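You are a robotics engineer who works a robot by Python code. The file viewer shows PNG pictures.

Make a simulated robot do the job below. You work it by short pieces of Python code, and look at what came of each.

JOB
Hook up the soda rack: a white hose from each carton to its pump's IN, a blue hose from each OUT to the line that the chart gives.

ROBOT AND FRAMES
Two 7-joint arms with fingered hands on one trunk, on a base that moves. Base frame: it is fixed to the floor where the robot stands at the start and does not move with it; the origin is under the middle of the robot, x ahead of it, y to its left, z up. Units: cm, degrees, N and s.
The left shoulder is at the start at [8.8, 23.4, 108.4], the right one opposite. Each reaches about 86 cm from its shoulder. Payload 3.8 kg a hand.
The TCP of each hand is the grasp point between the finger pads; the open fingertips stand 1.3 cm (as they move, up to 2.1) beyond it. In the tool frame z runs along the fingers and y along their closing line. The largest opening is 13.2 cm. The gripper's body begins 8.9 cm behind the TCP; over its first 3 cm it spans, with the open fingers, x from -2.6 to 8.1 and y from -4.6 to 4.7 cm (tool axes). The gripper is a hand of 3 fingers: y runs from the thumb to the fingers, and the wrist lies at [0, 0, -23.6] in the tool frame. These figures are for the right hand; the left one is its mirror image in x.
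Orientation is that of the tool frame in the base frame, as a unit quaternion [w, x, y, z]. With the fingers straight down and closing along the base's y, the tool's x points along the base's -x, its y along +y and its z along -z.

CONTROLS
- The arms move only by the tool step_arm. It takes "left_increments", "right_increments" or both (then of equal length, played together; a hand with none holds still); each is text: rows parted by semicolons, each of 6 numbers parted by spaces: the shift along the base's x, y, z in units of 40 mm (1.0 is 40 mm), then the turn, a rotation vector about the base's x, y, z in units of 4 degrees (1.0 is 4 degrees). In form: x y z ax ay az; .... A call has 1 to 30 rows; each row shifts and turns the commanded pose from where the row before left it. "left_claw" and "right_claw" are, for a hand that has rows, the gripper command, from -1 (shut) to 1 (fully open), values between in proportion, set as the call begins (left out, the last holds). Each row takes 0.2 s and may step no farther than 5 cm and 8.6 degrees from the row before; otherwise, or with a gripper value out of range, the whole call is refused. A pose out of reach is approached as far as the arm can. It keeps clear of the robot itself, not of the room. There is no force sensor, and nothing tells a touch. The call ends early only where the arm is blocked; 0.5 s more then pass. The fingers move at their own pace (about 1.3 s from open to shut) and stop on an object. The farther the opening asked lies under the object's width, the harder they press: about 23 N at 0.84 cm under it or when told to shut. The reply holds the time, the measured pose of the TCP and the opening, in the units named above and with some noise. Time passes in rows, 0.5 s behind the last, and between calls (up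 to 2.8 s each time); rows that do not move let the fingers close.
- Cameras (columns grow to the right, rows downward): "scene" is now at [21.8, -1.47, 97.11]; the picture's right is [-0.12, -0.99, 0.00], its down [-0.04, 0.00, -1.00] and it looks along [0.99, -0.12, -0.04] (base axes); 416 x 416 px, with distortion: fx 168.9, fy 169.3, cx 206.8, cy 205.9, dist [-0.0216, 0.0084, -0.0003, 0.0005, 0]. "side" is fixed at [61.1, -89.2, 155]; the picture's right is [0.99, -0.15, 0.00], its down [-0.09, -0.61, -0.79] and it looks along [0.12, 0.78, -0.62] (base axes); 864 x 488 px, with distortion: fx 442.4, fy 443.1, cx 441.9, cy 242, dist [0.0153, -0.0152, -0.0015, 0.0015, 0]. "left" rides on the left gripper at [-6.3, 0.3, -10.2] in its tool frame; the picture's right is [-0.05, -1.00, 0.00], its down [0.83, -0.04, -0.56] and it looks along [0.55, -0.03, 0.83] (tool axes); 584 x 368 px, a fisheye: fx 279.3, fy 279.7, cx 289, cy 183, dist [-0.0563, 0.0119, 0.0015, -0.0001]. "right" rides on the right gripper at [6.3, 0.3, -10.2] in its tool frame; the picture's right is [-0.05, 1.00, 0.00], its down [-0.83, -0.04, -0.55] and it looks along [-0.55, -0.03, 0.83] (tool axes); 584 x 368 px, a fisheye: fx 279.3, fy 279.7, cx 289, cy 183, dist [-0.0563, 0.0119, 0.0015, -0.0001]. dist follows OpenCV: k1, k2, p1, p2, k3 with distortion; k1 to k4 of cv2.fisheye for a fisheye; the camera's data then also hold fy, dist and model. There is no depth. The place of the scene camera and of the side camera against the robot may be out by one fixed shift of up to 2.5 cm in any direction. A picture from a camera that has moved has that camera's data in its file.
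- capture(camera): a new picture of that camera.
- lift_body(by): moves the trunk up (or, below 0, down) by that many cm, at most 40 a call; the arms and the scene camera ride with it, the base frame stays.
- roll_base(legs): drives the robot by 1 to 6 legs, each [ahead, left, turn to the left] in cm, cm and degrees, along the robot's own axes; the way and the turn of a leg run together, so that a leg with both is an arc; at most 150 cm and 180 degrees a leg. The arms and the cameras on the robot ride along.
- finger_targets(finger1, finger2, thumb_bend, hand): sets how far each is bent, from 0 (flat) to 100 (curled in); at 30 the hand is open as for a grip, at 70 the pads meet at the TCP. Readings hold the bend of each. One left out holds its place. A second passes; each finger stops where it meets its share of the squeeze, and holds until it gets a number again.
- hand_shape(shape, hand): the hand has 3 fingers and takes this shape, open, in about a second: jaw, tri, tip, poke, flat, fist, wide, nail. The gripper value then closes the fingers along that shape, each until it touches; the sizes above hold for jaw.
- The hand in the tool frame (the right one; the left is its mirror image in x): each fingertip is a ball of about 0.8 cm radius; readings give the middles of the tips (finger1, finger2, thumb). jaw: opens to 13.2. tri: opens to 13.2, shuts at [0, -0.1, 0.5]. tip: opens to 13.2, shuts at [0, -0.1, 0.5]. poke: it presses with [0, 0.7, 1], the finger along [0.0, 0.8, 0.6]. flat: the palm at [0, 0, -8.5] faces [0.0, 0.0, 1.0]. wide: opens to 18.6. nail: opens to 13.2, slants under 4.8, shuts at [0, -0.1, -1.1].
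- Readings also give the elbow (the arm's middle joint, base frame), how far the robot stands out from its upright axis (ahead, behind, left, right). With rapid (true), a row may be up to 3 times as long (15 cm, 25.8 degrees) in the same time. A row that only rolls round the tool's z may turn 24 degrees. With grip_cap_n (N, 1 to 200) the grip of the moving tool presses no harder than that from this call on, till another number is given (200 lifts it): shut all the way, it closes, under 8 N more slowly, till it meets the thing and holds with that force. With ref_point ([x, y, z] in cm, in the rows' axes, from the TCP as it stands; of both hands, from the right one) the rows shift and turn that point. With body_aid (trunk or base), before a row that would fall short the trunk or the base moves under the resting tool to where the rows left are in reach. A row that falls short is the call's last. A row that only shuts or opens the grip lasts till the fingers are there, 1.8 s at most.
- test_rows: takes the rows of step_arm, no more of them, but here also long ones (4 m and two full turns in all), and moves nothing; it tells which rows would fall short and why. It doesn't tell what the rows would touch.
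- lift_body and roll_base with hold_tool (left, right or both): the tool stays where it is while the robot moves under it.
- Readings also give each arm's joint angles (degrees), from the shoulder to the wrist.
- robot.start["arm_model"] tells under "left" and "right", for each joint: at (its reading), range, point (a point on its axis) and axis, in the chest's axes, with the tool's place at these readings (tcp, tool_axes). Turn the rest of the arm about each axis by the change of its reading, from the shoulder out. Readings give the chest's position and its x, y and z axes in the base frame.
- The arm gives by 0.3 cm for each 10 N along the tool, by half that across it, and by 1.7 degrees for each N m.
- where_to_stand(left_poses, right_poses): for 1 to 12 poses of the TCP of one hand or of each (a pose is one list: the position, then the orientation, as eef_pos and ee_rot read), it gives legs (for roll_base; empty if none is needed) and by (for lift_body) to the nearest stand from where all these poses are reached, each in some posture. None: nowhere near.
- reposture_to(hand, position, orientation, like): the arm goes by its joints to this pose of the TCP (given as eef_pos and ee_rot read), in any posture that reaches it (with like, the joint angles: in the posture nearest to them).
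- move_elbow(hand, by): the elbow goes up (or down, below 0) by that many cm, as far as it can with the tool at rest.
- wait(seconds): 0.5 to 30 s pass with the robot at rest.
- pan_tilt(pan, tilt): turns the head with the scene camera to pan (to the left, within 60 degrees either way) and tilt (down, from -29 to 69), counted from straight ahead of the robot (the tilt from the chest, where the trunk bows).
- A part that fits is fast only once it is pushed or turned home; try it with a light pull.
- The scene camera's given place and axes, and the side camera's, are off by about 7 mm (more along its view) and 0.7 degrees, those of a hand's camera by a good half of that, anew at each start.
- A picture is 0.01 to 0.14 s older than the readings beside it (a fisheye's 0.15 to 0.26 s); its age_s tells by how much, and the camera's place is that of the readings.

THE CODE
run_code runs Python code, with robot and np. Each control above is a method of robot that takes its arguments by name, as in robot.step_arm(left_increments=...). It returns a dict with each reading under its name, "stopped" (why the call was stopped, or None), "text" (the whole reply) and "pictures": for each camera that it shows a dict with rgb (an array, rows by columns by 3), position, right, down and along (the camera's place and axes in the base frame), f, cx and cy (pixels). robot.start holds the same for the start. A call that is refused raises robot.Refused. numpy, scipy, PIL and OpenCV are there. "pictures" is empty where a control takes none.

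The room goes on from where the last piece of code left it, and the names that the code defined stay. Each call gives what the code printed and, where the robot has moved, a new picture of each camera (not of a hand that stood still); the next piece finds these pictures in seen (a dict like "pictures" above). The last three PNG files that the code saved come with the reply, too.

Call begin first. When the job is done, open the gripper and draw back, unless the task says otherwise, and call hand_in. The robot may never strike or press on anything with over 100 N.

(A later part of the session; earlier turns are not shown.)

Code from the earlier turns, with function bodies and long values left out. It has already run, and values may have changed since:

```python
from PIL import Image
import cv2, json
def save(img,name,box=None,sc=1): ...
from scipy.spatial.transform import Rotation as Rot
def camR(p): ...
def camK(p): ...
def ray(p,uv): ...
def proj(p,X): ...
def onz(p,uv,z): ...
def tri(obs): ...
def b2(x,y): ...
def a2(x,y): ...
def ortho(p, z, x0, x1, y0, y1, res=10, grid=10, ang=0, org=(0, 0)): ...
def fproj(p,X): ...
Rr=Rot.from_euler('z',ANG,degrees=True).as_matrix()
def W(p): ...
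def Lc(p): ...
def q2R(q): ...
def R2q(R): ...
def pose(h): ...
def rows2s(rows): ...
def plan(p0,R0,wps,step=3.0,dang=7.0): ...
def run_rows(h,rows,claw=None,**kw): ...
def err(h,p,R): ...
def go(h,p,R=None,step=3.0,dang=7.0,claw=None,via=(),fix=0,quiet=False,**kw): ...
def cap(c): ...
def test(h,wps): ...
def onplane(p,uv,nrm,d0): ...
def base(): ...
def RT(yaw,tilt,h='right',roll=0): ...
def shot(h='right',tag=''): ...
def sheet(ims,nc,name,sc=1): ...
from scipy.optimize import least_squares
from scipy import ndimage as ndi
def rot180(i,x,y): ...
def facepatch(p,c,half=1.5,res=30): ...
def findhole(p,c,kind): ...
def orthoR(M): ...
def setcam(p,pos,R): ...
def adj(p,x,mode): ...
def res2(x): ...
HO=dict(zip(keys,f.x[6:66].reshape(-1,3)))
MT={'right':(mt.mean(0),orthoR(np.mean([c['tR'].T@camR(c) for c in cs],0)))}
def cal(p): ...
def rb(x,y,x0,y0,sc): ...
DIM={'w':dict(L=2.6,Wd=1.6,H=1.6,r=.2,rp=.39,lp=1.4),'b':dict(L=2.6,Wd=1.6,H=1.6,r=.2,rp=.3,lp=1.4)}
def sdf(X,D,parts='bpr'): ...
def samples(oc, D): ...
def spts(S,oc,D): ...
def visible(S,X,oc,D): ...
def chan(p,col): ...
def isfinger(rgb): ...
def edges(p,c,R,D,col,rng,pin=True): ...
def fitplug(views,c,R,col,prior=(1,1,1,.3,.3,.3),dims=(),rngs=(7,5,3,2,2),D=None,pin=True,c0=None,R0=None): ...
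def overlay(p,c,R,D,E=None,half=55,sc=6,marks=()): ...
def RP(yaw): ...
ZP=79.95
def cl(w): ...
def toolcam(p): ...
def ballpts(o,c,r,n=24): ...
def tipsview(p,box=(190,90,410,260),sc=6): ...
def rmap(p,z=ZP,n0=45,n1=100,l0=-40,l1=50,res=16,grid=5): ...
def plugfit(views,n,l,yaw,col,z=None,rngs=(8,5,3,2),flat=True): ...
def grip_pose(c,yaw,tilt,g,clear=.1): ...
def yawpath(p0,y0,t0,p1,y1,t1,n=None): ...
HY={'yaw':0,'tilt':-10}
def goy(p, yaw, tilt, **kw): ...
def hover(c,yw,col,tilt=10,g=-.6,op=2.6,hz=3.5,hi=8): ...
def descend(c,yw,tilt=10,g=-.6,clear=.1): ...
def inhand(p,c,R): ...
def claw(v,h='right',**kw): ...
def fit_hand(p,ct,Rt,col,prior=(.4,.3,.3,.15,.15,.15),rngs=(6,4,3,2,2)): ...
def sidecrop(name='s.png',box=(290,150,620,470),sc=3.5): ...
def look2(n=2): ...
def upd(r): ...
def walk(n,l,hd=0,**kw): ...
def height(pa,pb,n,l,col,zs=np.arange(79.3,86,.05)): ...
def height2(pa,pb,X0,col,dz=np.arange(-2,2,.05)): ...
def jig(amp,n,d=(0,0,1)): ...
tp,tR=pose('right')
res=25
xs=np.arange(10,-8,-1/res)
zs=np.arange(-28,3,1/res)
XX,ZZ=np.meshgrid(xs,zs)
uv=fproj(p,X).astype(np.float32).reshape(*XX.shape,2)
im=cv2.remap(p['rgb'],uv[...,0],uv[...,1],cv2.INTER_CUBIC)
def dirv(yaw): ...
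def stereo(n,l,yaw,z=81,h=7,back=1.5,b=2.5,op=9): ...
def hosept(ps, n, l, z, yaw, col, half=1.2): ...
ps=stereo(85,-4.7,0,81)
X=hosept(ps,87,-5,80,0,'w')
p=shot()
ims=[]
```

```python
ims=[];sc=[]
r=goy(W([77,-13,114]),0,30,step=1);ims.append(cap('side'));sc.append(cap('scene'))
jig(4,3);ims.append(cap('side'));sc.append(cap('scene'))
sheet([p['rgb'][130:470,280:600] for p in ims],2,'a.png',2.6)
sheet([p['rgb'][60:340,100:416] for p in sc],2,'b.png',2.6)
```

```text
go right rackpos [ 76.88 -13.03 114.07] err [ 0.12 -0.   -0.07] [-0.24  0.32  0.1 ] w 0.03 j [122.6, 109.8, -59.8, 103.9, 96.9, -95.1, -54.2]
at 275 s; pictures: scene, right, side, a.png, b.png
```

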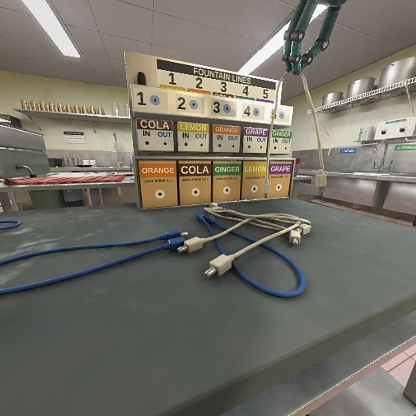

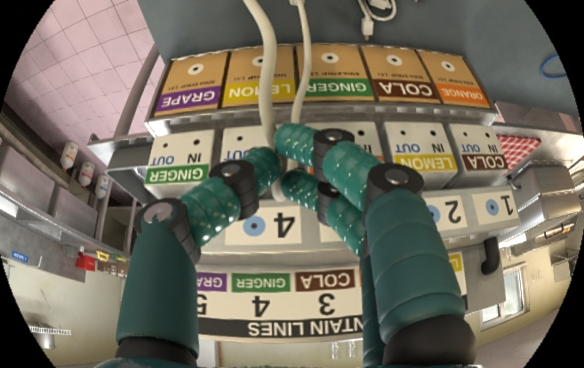

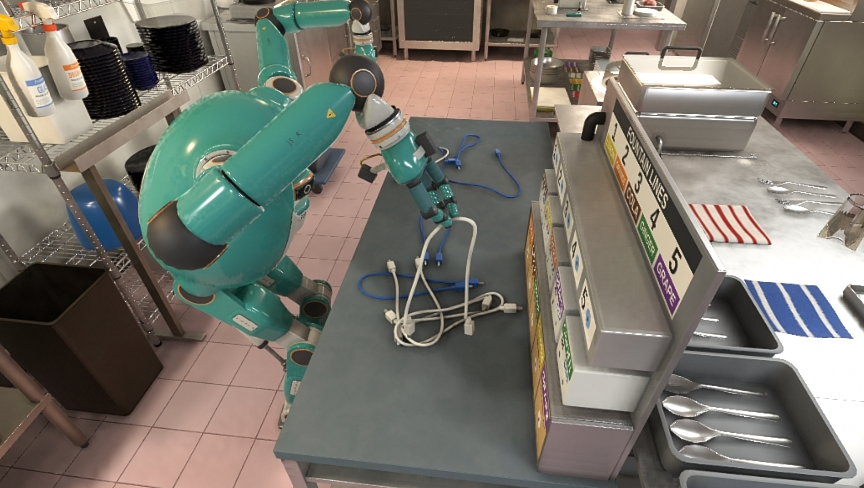

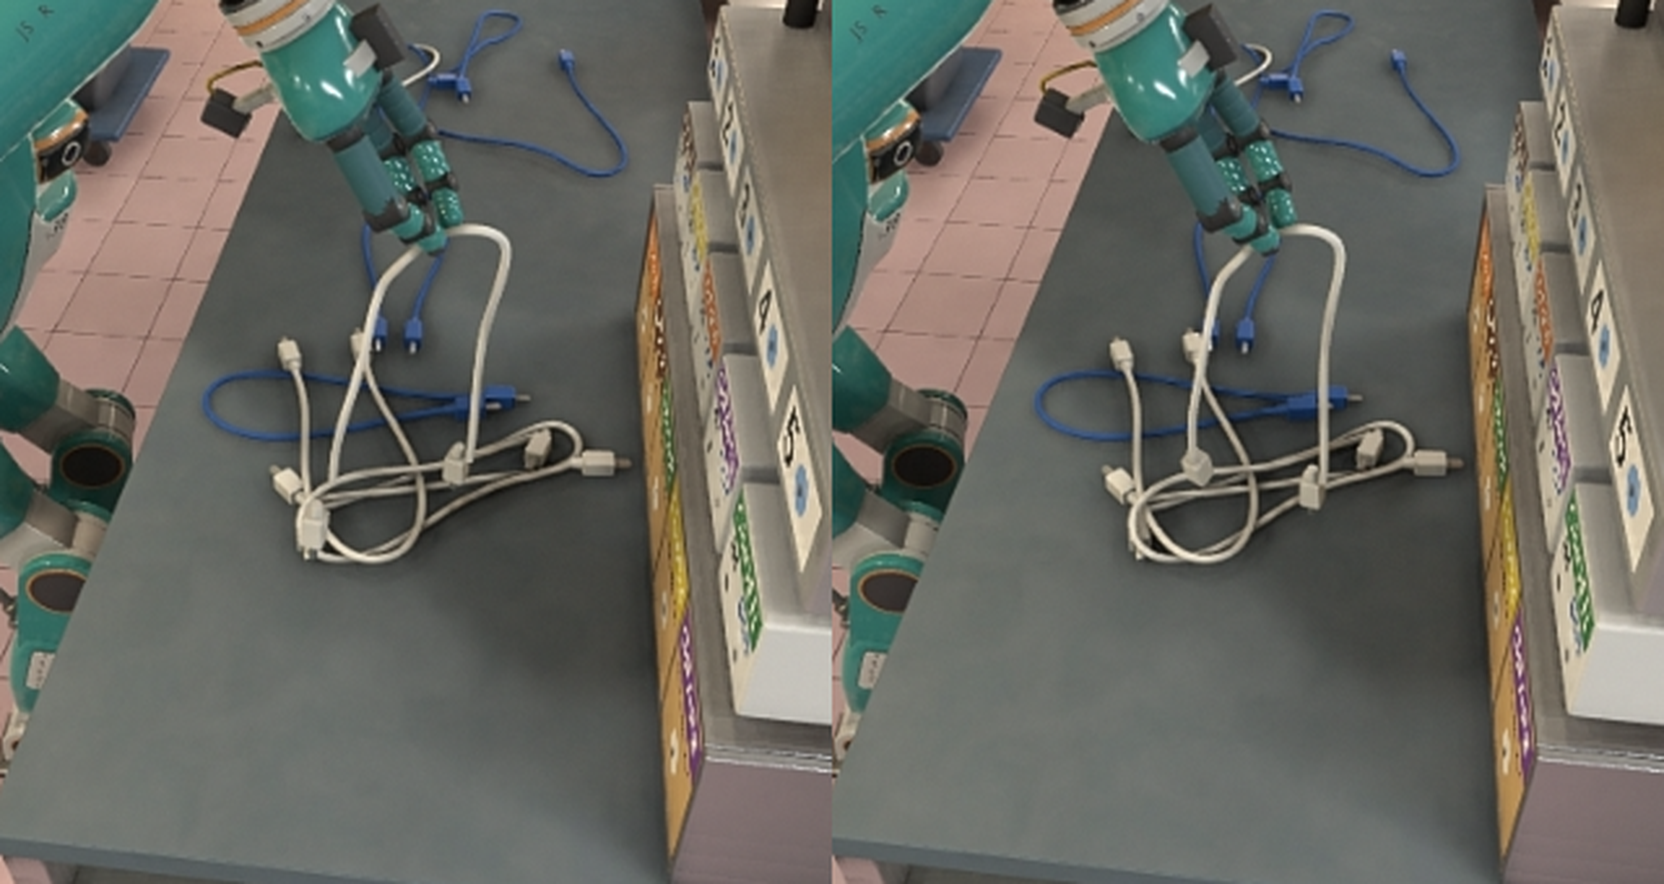

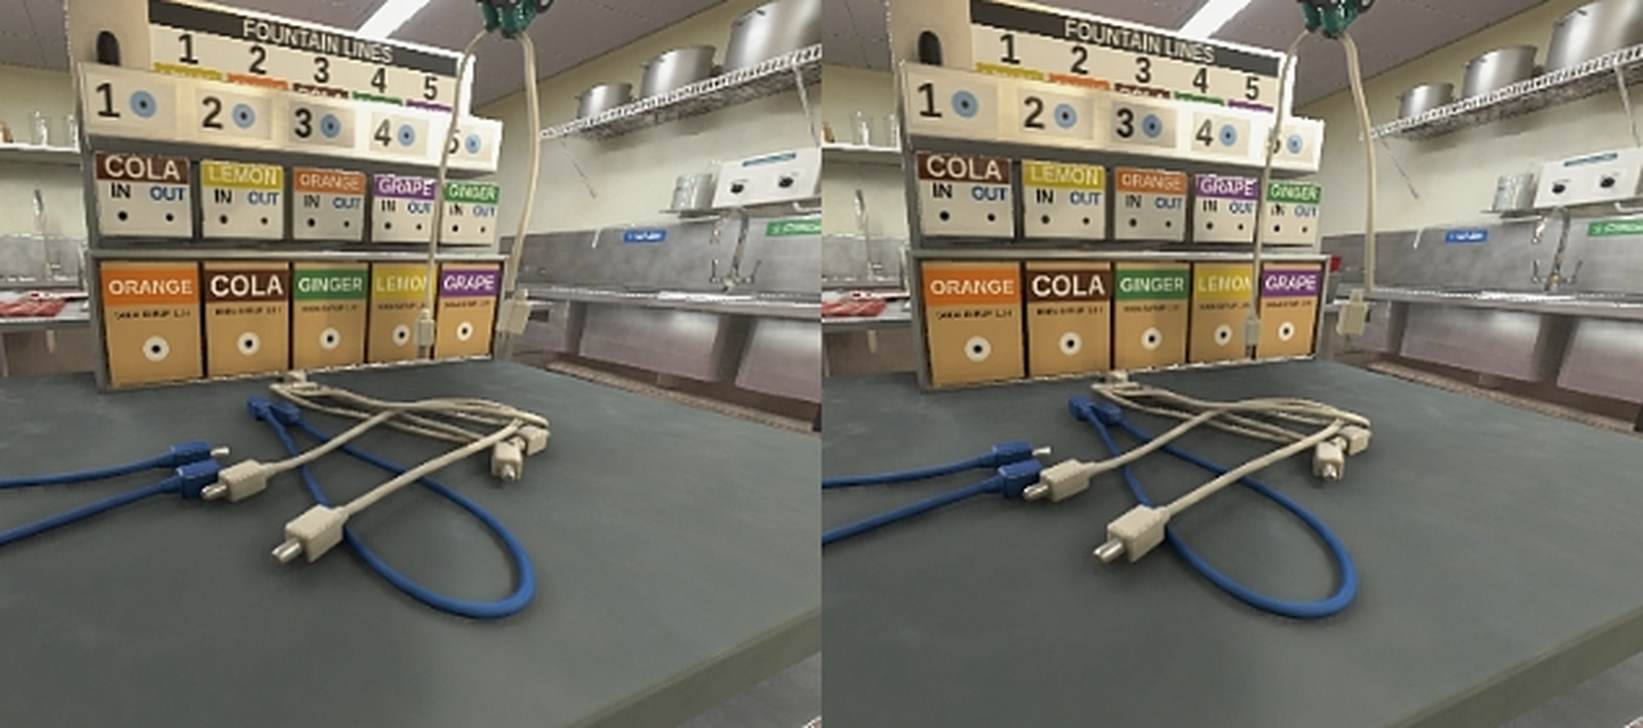

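```python
r=walk(20.5,10,10.6)
r=goy(W([83,-22,111]),-65,20,step=1.5);upd(robot.wait(seconds=4));ims=[cap('side')]
r=goy(W([79,-23,103]),-75,10,step=1.2)
r=goy(W([70,-23,93]),-80,5,step=1.5);ims.append(cap('side'))
r=goy(W([56,-23,81.6]),-80,0,step=1.5);ims.append(cap('side'))
sheet([p['rgb'][200:488,280:560] for p in ims],3,'a.png',2.2)
```

```text
base (array([20.94, 10.49]), 10.399999999999999) hand [ 76.91 -24.93 113.92]
go right rackpos [ 82.94 -21.99 111.08] err [ 0.06 -0.02 -0.08] [-0.05  0.05  0.32] w 0.03 j [136.0, 81.1, -82.2, 76.9, 87.2, -114.3, 5.8]
go right rackpos [ 79.04 -23.08 103.07] err [-0.02  0.09 -0.07] [-0.02 -0.1   0.06] w 0.03 j [129.1, 91.2, -85.5, 88.2, 98.5, -105.1, 19.5]
go right rackpos [ 70.   -23.01  93.01] err [ 0.    0.01 -0.01] [ 0.12  0.12 -0.08] w 0.03 j [118.4, 106.9, -87.3, 115.3, 101.1, -89.5, 33.9]
go right rackpos [ 56.15 -23.02  81.35] err [-0.14  0.06  0.25] [-0.1  -0.4  -0.08] w 0.03 j [111.6, 125.2, -104.8, 142.3, 88.1, -67.7, 40.0]
at 294 s; pictures: scene, right, left, side, a.png
```

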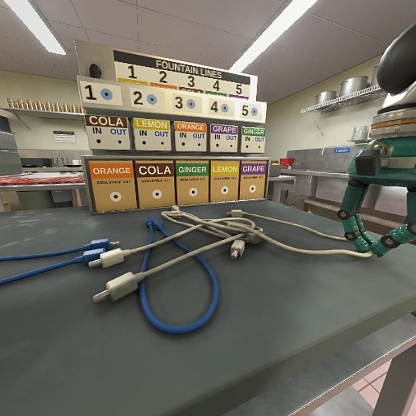

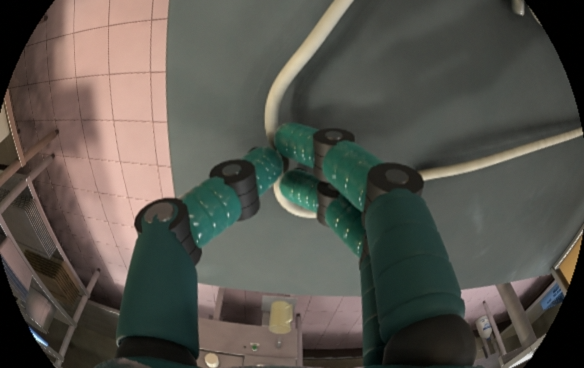

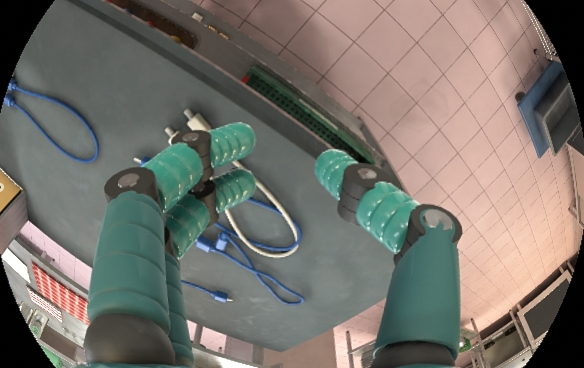

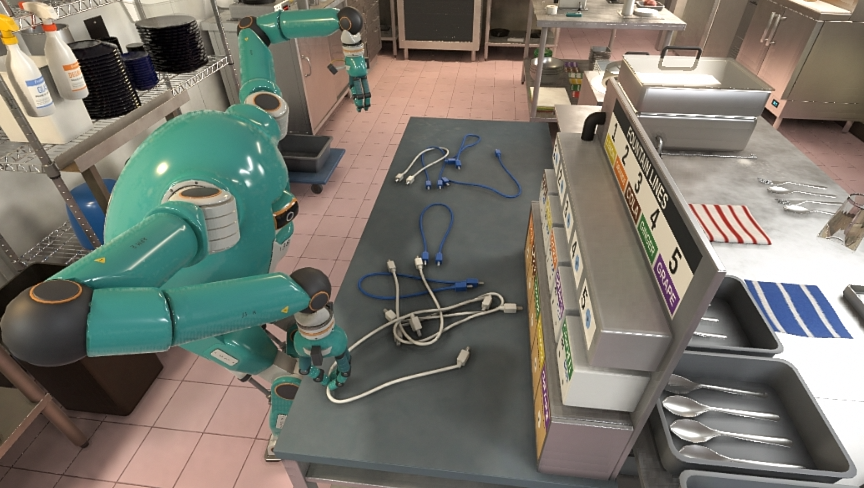

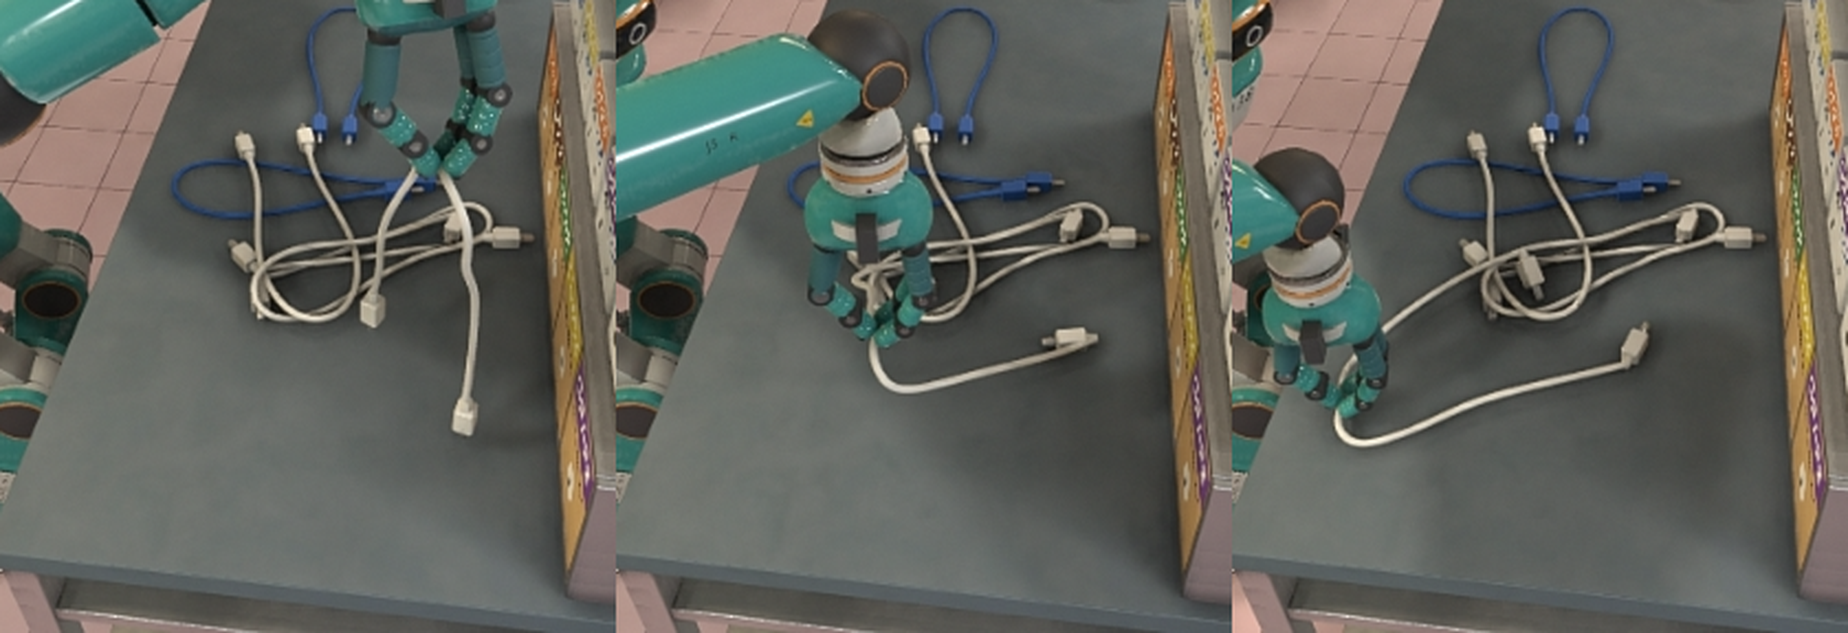

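```python
r=goy(W([57,-26,87]),-105,0,step=1.2,dang=4)
r=goy(W([56,-27,81.4]),-105,0,step=1.2);ims=[cap('side')]
r=claw(cl(2.6))
r=goy(W([58,-26,90]),-105,0,step=1.5)
r=goy(W([68,-12,98]),0,-10,claw=1);pa=cal(shot());ims.append(cap('side'))
sheet([p['rgb'][200:488,280:560] for p in ims],2,'a.png',2.6)
save(rmap(pa,n0=50,n1=96,l0=-38,l1=28,res=22),'b.png')
```

```text
go right rackpos [ 56.82 -25.89  87.15] err [ 0.15 -0.15 -0.15] [-0.12  0.2  -0.11] w 0.03 j [117.0, 132.3, -97.4, 138.1, 98.6, -78.4, 54.5]
go right rackpos [ 56.09 -27.21  81.4 ] err [-0.03  0.22 -0.  ] [ 0.27 -0.24  0.46] w 0.03 j [112.5, 130.6, -107.8, 138.0, 89.0, -67.7, 55.4]
go right rackpos [ 57.87 -25.74  89.9 ] err [ 0.06 -0.29  0.1 ] [-0.02  0.26 -0.11] w 2.81 j [119.6, 130.8, -93.9, 135.7, 102.3, -83.4, 54.5]
go right rackpos [ 68.08 -12.06  98.13] err [-0.06  0.08 -0.13] [ 0.11 -0.19  0.05] w 13.21 j [126.2, 92.3, -84.8, 109.4, 117.5, -98.8, -34.0]
at 305 s; pictures: scene, right, side, a.png, b.png
```

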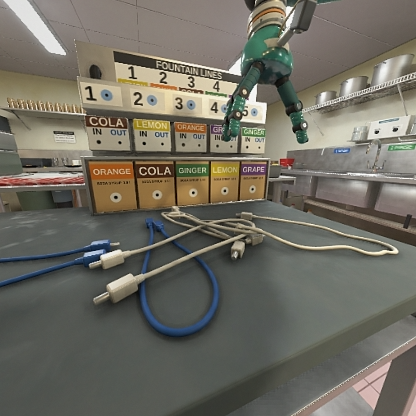

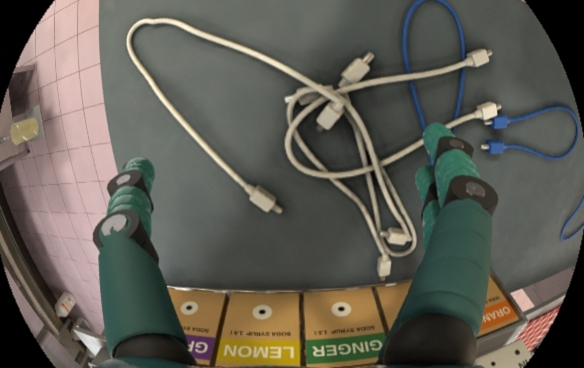

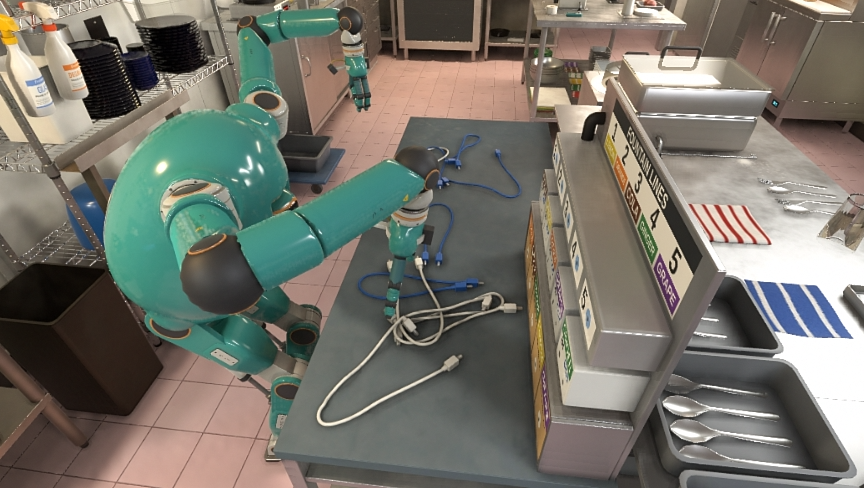

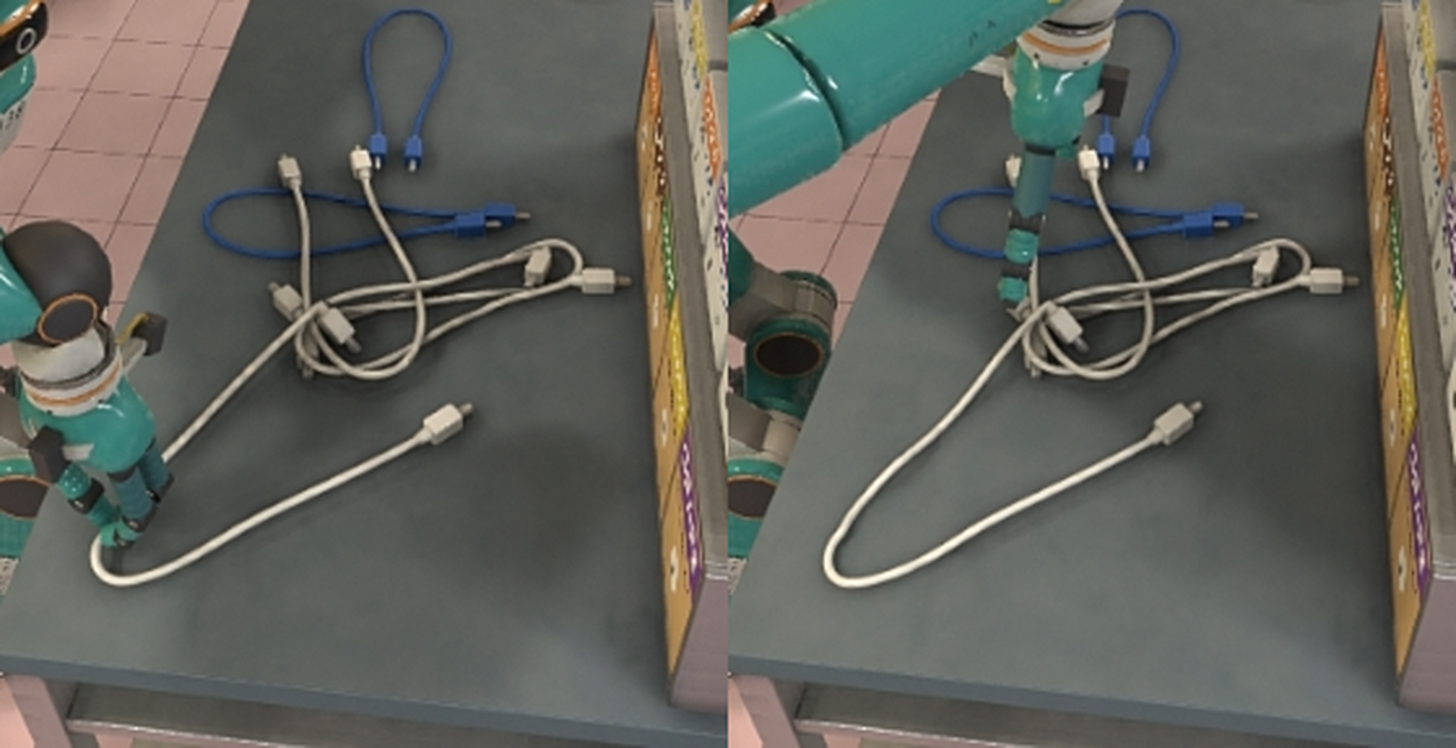

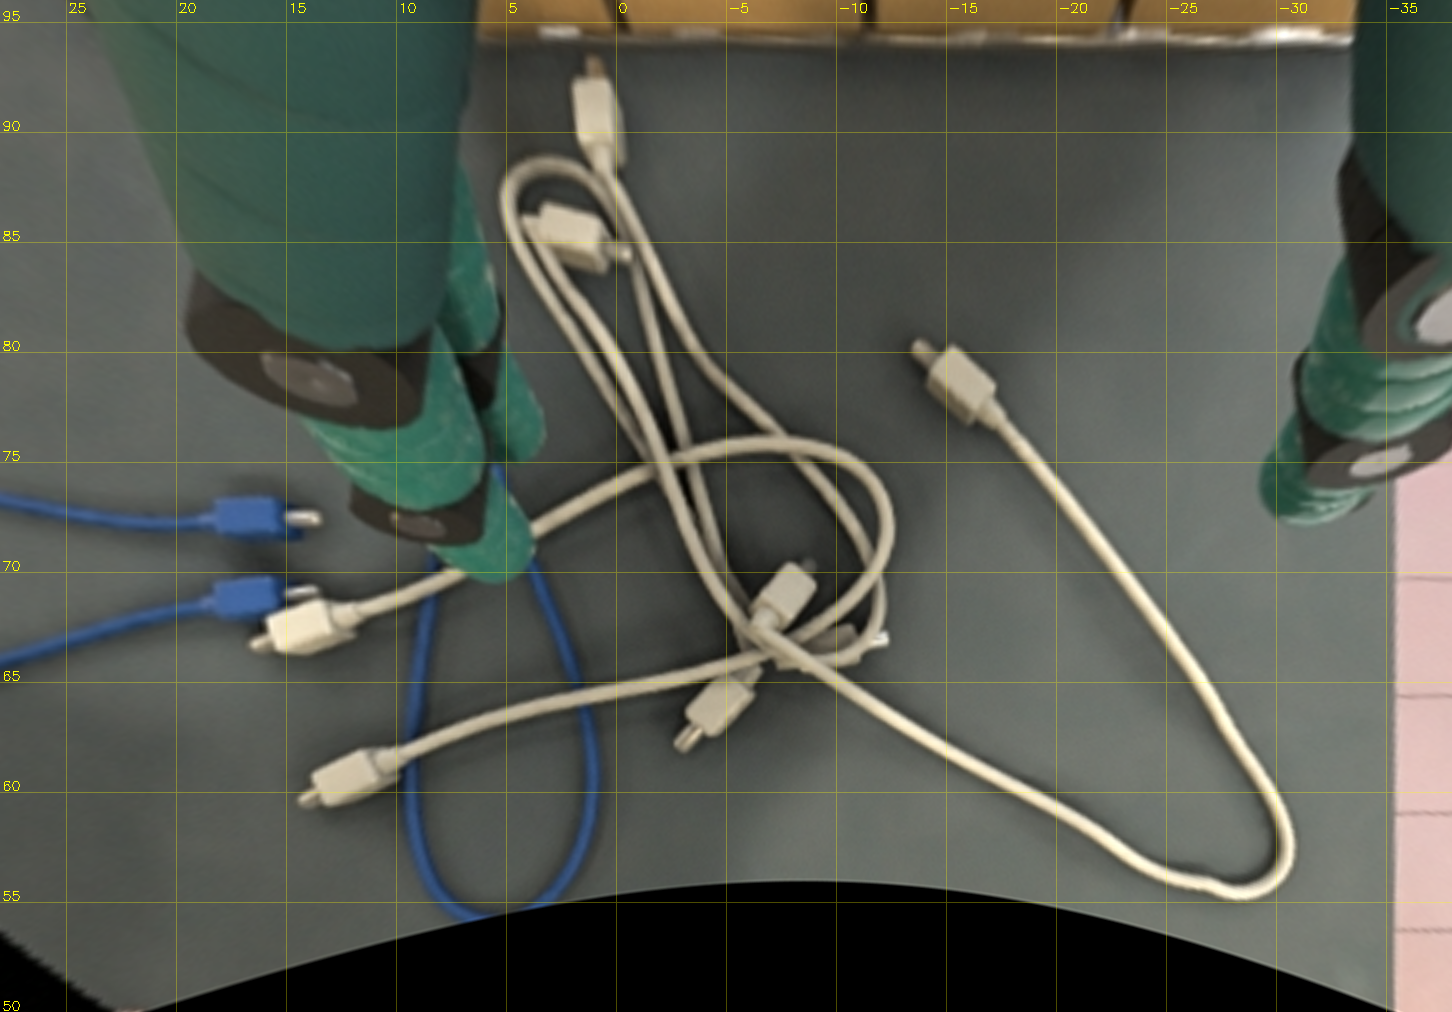

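```python
G={}
def pick(n,l,yaw,col,tilt=10,g=-.5,op=2.7,clear=0.0,force=14,hi=8,z=None):
    c=W([n,l,ZP if z is None else z])
    c,yw,ov,p=hover(c,yaw,col,tilt,g,op,hi=hi)
    p=descend(c,yw,tilt,g,clear)
    ct,Rt=inhand(p,c,RP(yw));print('expected',ct)
    ct,Rt,o0=fit_hand(p,ct,Rt,col,prior=(.25,.3,.12,.05,.05,.15))
    G.update(ct=ct,Rt=Rt,col=col,ov=[cv2.resize(ov[0],(600,600)),o0],force=force)
def close(lift=3.5):
    claw(-1,grip_cap_n=G['force']);p=shot();print('w',p['w'])
    G['ct'],G['Rt'],o=fit_hand(p,G['ct'],G['Rt'],G['col'],prior=(.15,.2,.1,.06,.05,.1));G['ov'].append(o)
    go('right',pose('right')[0]+[0,0,lift],step=1.2,quiet=True);p=shot();print('w',p['w'])
    G['ct'],G['Rt'],o=fit_hand(p,G['ct'],G['Rt'],G['col'],prior=(.1,.1,.08,.06,.05,.1));G['ov'].append(o)
    sheet(G['ov'][-4:],2,'a.png')
r=goy(W([66,-14,100]),0,0)
r=walk(20.5,0,25)
pick(78.6,-15.5,45,'w')
close()
```

```text
go right rackpos [ 66.13 -13.9   99.99] err [-0.15 -0.06  0.01] [0.47 0.05 0.12] w 13.21 j [128.8, 101.3, -81.3, 120.9, 113.2, -96.7, -30.7]
base (array([20.37, -0.42]), 25.0) hand [ 70.46 -12.51  99.89]
go right rackpos [ 76.97 -17.09  84.13] err [ 0.23 -0.02  0.14] [-0.05  0.08  0.05] w 2.69 j [106.1, 108.2, -91.0, 120.6, 94.7, -62.1, -73.9]
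plug [ 78.44 -15.67  79.93] [47.18  1.1   0.27] n 43 rms 0.16
go right rackpos [ 78.18 -16.19  80.83] err [-0.06  0.03 -0.18] [ 0.03  0.05 -0.06] w 2.71 j [102.3, 103.9, -92.4, 117.5, 92.3, -57.5, -75.5]
expected [-0.51  0.06  0.78]
in hand [-0.51  0.03  0.85] ypr vs nominal [0.21 1.73 0.77] n 43 rms 0.17 sd [0.06 0.01 0.06 0.01 0.02 0.01] tip [-3.25  0.04  1.42]
w 1.3
in hand [-0.61  0.11  0.86] ypr vs nominal [-8.31  0.49 -1.31] n 33 rms 0.20 sd [0.06 0.01 0.06 0.02 0.02 0.01] tip [-3.33 -0.29  1.37]
w 1.3
in hand [-0.64  0.1   0.89] ypr vs nominal [-7.92 -0.03  0.4 ] n 34 rms 0.27 sd [0.05 0.01 0.06 0.02 0.02 0.01] tip [-3.37 -0.29  1.37]
at 318 s; pictures: scene, right, left, side, a.png
```

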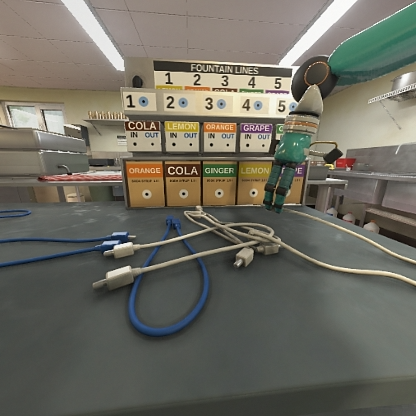

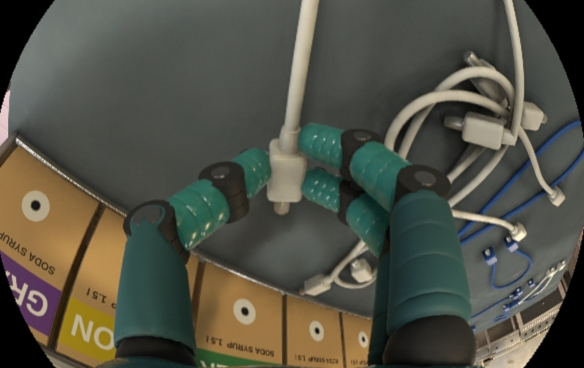

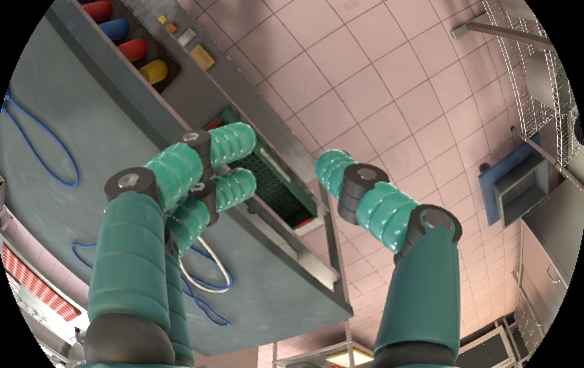

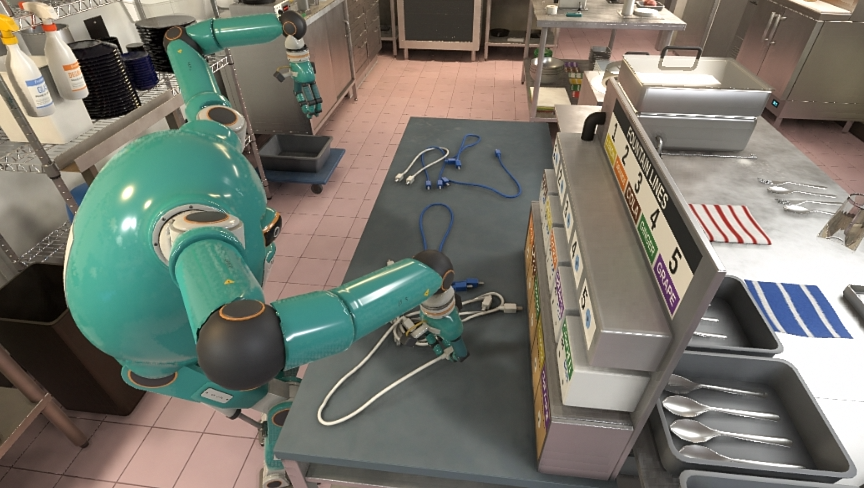

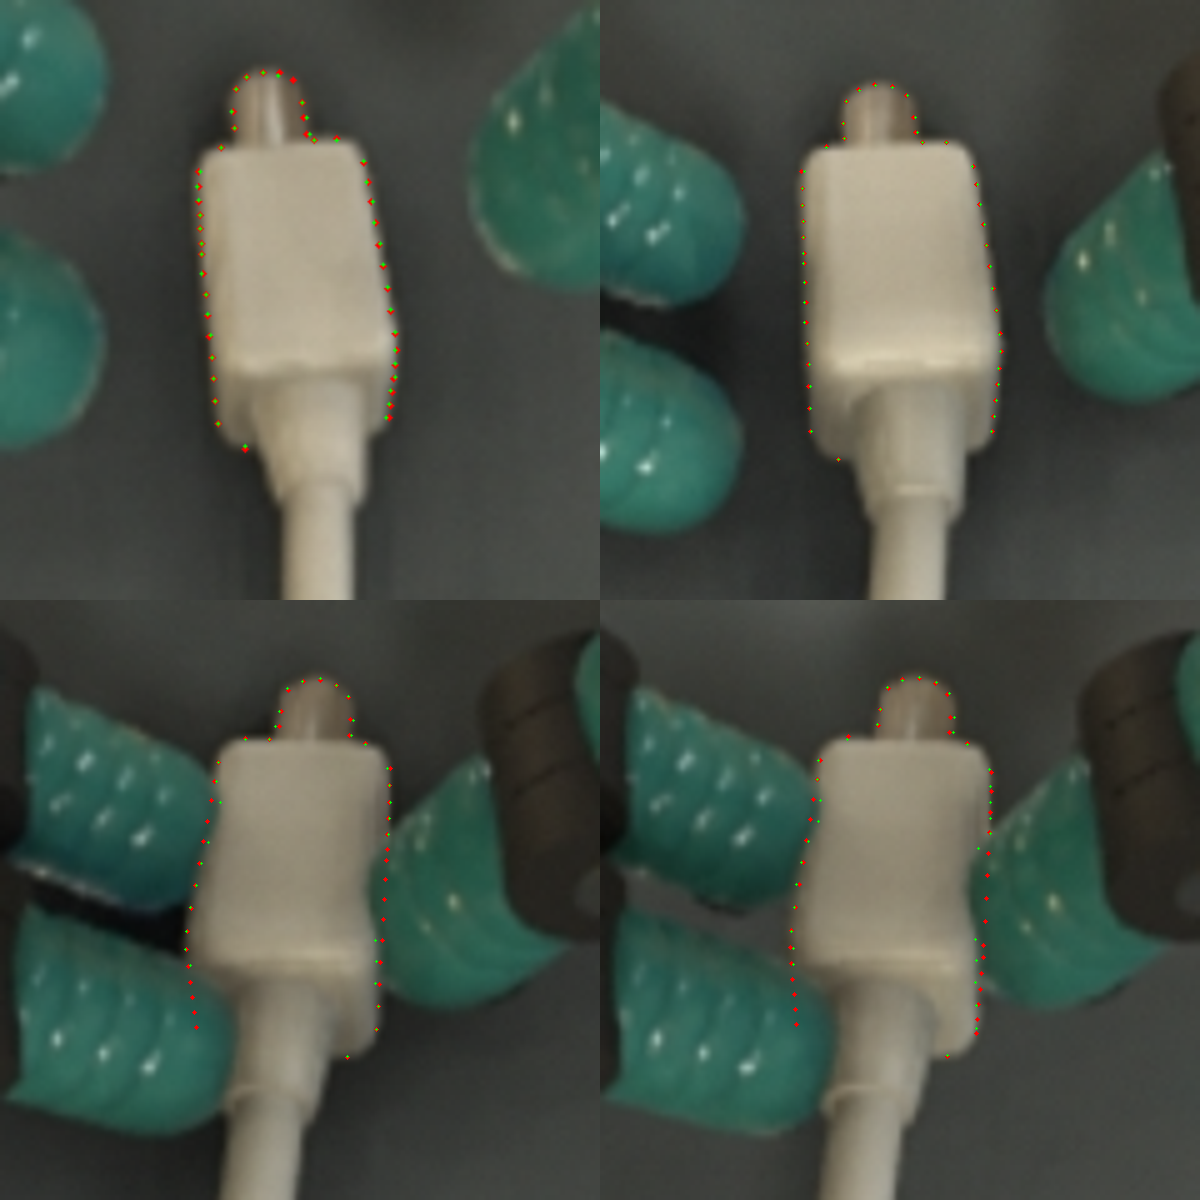

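```python
NX=W([1,0,0])
def tip_t(): D=DIM[G['col']];return G['ct']+G['Rt'][:,0]*(D['L']/2+D['lp'])
def align_R(pitch=0):
    R0=RT(0,10);a=R0@G['Rt'][:,0];t=W([np.cos(np.radians(pitch)),0,np.sin(np.radians(pitch))])
    v=np.cross(a,t);return Rot.from_rotvec(v/max(np.linalg.norm(v),1e-9)*np.arccos(np.clip(a@t,-1,1))).as_matrix()@R0
def pre_pose(k,d):
    R=align_R();return W(HO[k]-[d,0,0])-R@tip_t(),R
def setHY():
    R=Rr.T@pose('right')[1];a=np.degrees(np.arctan2(-R[0,1],R[1,1]));HY['yaw']+=((a-HY['yaw']+180)%360-180);HY['tilt']=np.degrees(np.arccos(-R[2,2]))
def holefit(p,k,c):
    # the hole's dark disc, fitted on its upper rim where the pin does not hide it
    rad=.46 if k[0] in 'ci' else .365
    c=np.array(c,float)
    for it,rng in enumerate((.35,.2,.12)):
        th=np.radians(np.arange(-25,206,10));t=np.arange(rad-rng-.06,rad+rng+.061,.01)
        Q=np.stack([np.full((len(th),len(t)),c[0]),c[1]+np.cos(th)[:,None]*t,c[2]+np.sin(th)[:,None]*t],-1)
        uv=fproj(p,Q.reshape(-1,3)@Rr.T).astype(np.float32).reshape(len(th),len(t),2)
        v=cv2.remap(p['rgb'].astype(np.float32).mean(2),uv[...,0],uv[...,1],cv2.INTER_CUBIC);g=v[:,12:]-v[:,:-12];m=g.argmax(1);rr=t[6:-6][m];w=g.max(1)
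        ok=(w>.4*np.median(w))&(m>0)&(m<g.shape[1]-1)
        P2=np.c_[np.cos(th)*rr,np.sin(th)*rr][ok]
        f=least_squares(lambda x:np.r_[np.linalg.norm(P2-x[:2],axis=1)-x[2],(x[2]-rad)*1.5],[0,0,rad],loss='soft_l1',f_scale=.02)
        c[1:]+=f.x[:2]
    return c,f.x[2],float(np.sqrt(np.mean(f.fun**2))),int(ok.sum())
def measure(k,hole=True,prior=(.08,.08,.06,.05,.04,.06)):
    p=shot();q=cal(p)
    G['ct'],G['Rt'],o=fit_hand(p,G['ct'],G['Rt'],G['col'],prior=prior,rngs=(5,3,2,2))
    t,Rm=MT['right'];Rc=camR(q);f=lambda x:Lc(q['position']+Rc@(Rm.T@(x-t)))
    tip=f(tip_t());ax=f(tip_t()+G['Rt'][:,0])-tip
    h=HO[k].copy()
    if hole:
        h,rad,rms,n=holefit(q,k,h);print('hole seen off by',h-HO[k],'r %.2f rms %.3f n %d'%(rad,rms,n))
    e=tip-h;print('tip - hole',e.round(3),'axis yaw %.1f pitch %.1f'%(np.degrees(np.arctan2(ax[1],ax[0])),np.degrees(np.arcsin(ax[2]))),'w',p['w'])
    box=(205,105,365,265);sc=5
    im=np.array(Image.fromarray(p['rgb']).crop(box).resize((160*sc,160*sc),Image.BICUBIC));g=lambda u:tuple(int(v) for v in (u-box[:2]+.5)*sc)
    rad=.46 if k[0] in 'ci' else .365
    for a in np.radians(np.arange(0,360,30)): cv2.circle(im,g(proj(q,W(h+[0,rad*np.cos(a),rad*np.sin(a)]))),2,(0,255,255),-1)
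    tq=toolcam(p);D=DIM[G['col']];oc=(tq['position']-G['ct'])@G['Rt'];S=samples(oc,D);X,N=spts(S,oc,D)
    for u in fproj(tq,X@G['Rt'].T+G['ct'])[visible(S,X,oc,D)]: cv2.circle(im,g(u),2,(255,0,0),-1)
    G['im']=im[::-1,::-1].copy();G['p']=p
    return e,ax
def rel(d,step=.4,**kw):
    d=W(d);n=max(1,int(np.ceil(np.linalg.norm(d)/step)));return run_rows('right',[np.r_[d/n/4,0,0,0]]*n,**kw)
def approach(k,d=1.6):
    p,R=pre_pose(k,6);go('right',p,R,step=2,quiet=True)
    p,R=pre_pose(k,d);r=go('right',p,R,step=1.2);setHY()
k='c5'
approach(k)
e,ax=measure(k);save(G['im'],'a.png')
```

```text
go right rackpos [ 89.48 -28.32  84.7 ] err [-0.06 -0.23 -0.1 ] [-0.05 -0.32  0.24] w 1.3 j [99.4, 103.2, -87.0, 88.6, 100.7, -65.9, -64.8]
in hand [-0.65  0.1   0.93] ypr vs nominal [-7.96 -0.17  0.17] n 32 rms 0.34 sd [0.04 0.01 0.04 0.02 0.02 0.01] tip [-3.38 -0.29  1.4 ]
hole seen off by [ 0.    0.05 -0.04] r 0.47 rms 0.012 n 24
tip - hole [-1.63  0.16  0.05] axis yaw -0.3 pitch -0.1 w 1.3
at 322 s; pictures: scene, right, side, a.png
```

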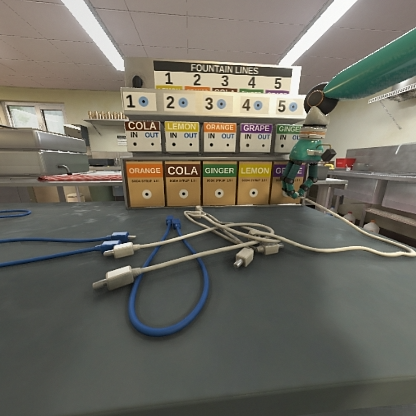

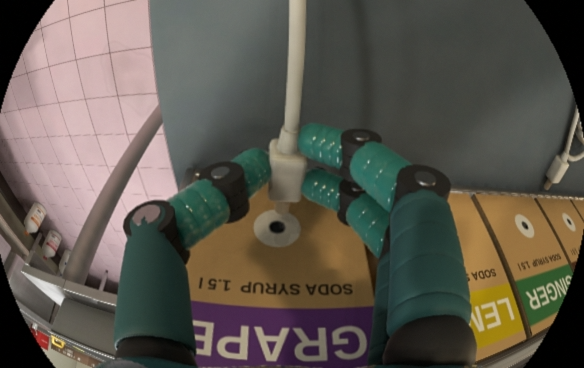

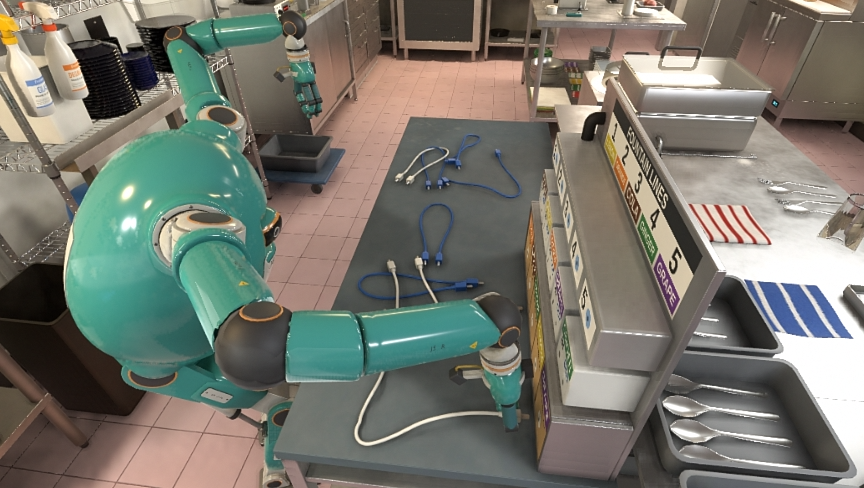

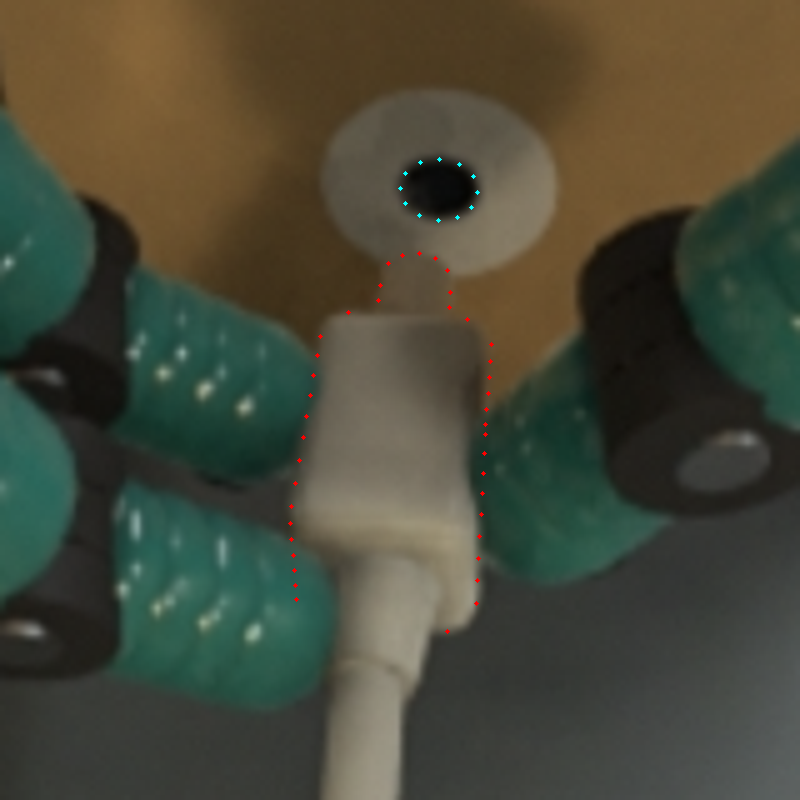

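```python
rel([0.3,-e[1],-e[2]]);e,ax=measure(k,prior=(.03,.03,.03,.02,.02,.02));ims=[G['im']]
r=rel([-e[0]-.3,-e[1],-e[2]],step=.4);print(Lc(pose('right')[0]))
r=rel([1.2,0,0],step=.15);print(Lc(pose('right')[0]))
e,ax=measure(k,hole=False);ims.append(G['im'])
sheet(ims,2,'a.png')
```

```text
in hand [-0.66  0.1   0.94] ypr vs nominal [-7.86 -0.16 -0.04] n 29 rms 0.34 sd [0.02 0.01 0.02 0.01 0.02 0.01] tip [-3.39 -0.28  1.41]
hole seen off by [0.   0.14 0.01] r 0.46 rms 0.010 n 24
tip - hole [-1.35 -0.07 -0.07] axis yaw -0.0 pitch -0.1 w 1.3
[ 90.81 -28.52  84.6 ]
[ 91.77 -28.45  84.69]
in hand [-0.66  0.12  0.98] ypr vs nominal [-6.15  0.15  2.42] n 26 rms 0.38 sd [0.04 0.01 0.05 0.02 0.03 0.01] tip [-3.4  -0.17  1.47]
tip - hole [ 0.78  0.13 -0.13] axis yaw 1.7 pitch -0.6 w 1.21
at 326 s; pictures: scene, right, side, a.png
```

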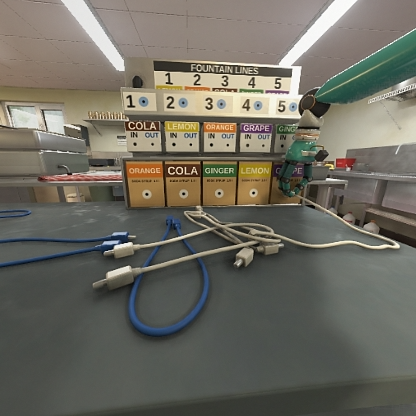

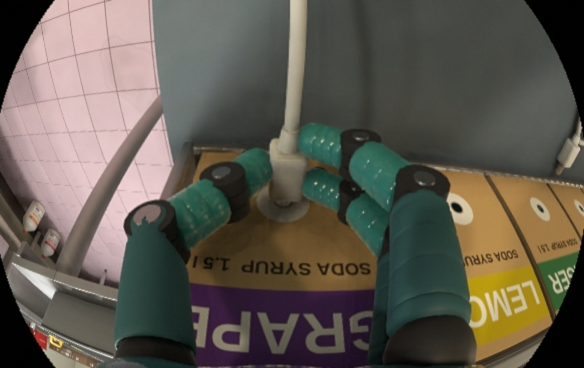

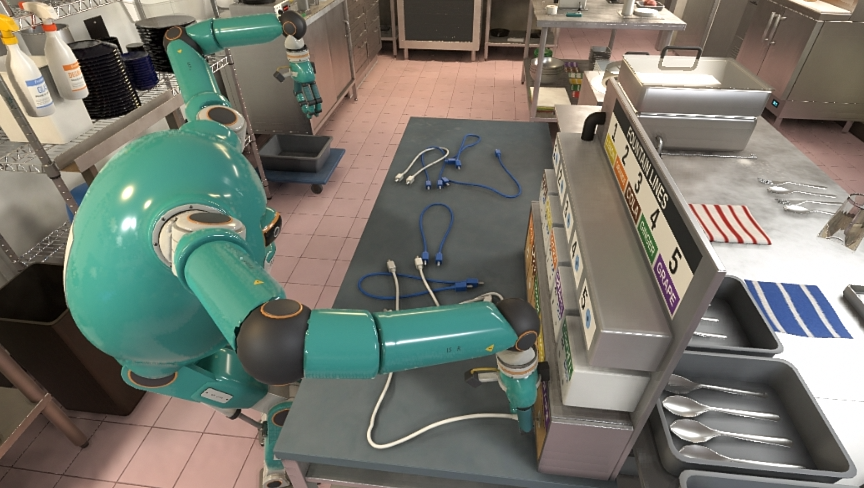

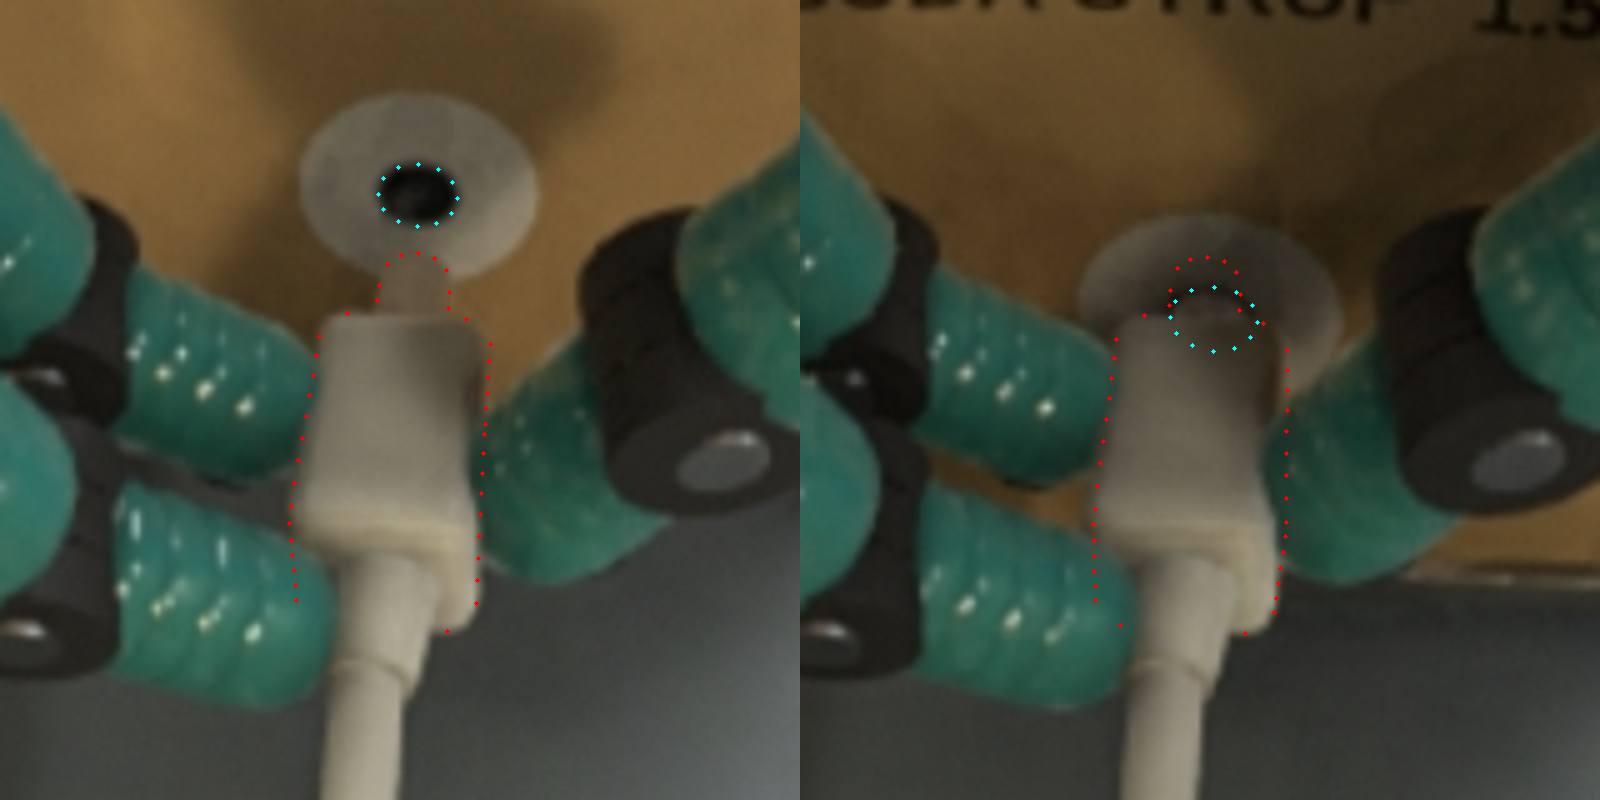

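```python
ims=[]
for i in range(4):
    r=rel([.3,0,0],step=.15);tp,tR=pose('right');print(Lc(tp),'tilt',np.degrees(np.arccos(-tR[2,2])).round(2),Lc(cap('right')['position']),r['right_gripper_width'])
    if i in(1,3): e,ax=measure(k,hole=False);ims.append(G['im'])
sheet(ims,2,'a.png')
p=cap('side');save(p['rgb'],'b.png',(470,350,570,450),8)
```

```text
[ 92.1  -28.54  84.51] tilt 9.43 [ 84.07 -29.36  93.53] 1.2
[ 92.12 -28.57  84.61] tilt 9.31 [ 84.24 -29.23  93.77] 1.2
in hand [-0.63  0.15  1.01] ypr vs nominal [-6.59  1.28  1.04] n 25 rms 0.38 sd [0.04 0.01 0.05 0.02 0.02 0.01] tip [-3.36 -0.17  1.55]
tip - hole [ 1.03  0.27 -0.16] axis yaw 1.5 pitch -1.8 w 1.2
[ 92.47 -28.47  84.68] tilt 9.32 [ 84.54 -29.18  93.73] 1.2
[ 92.55 -28.49  84.7 ] tilt 9.2 [ 84.78 -29.26  93.68] 1.16
in hand [-0.61  0.16  0.99] ypr vs nominal [-8.75  1.6  -2.56] n 22 rms 0.19 sd [0.04 0.01 0.05 0.02 0.02 0.01] tip [-3.32 -0.27  1.55]
tip - hole [ 1.5   0.06 -0.26] axis yaw -0.7 pitch -2.3 w 1.16
at 330 s; pictures: scene, right, side, a.png, b.png
```

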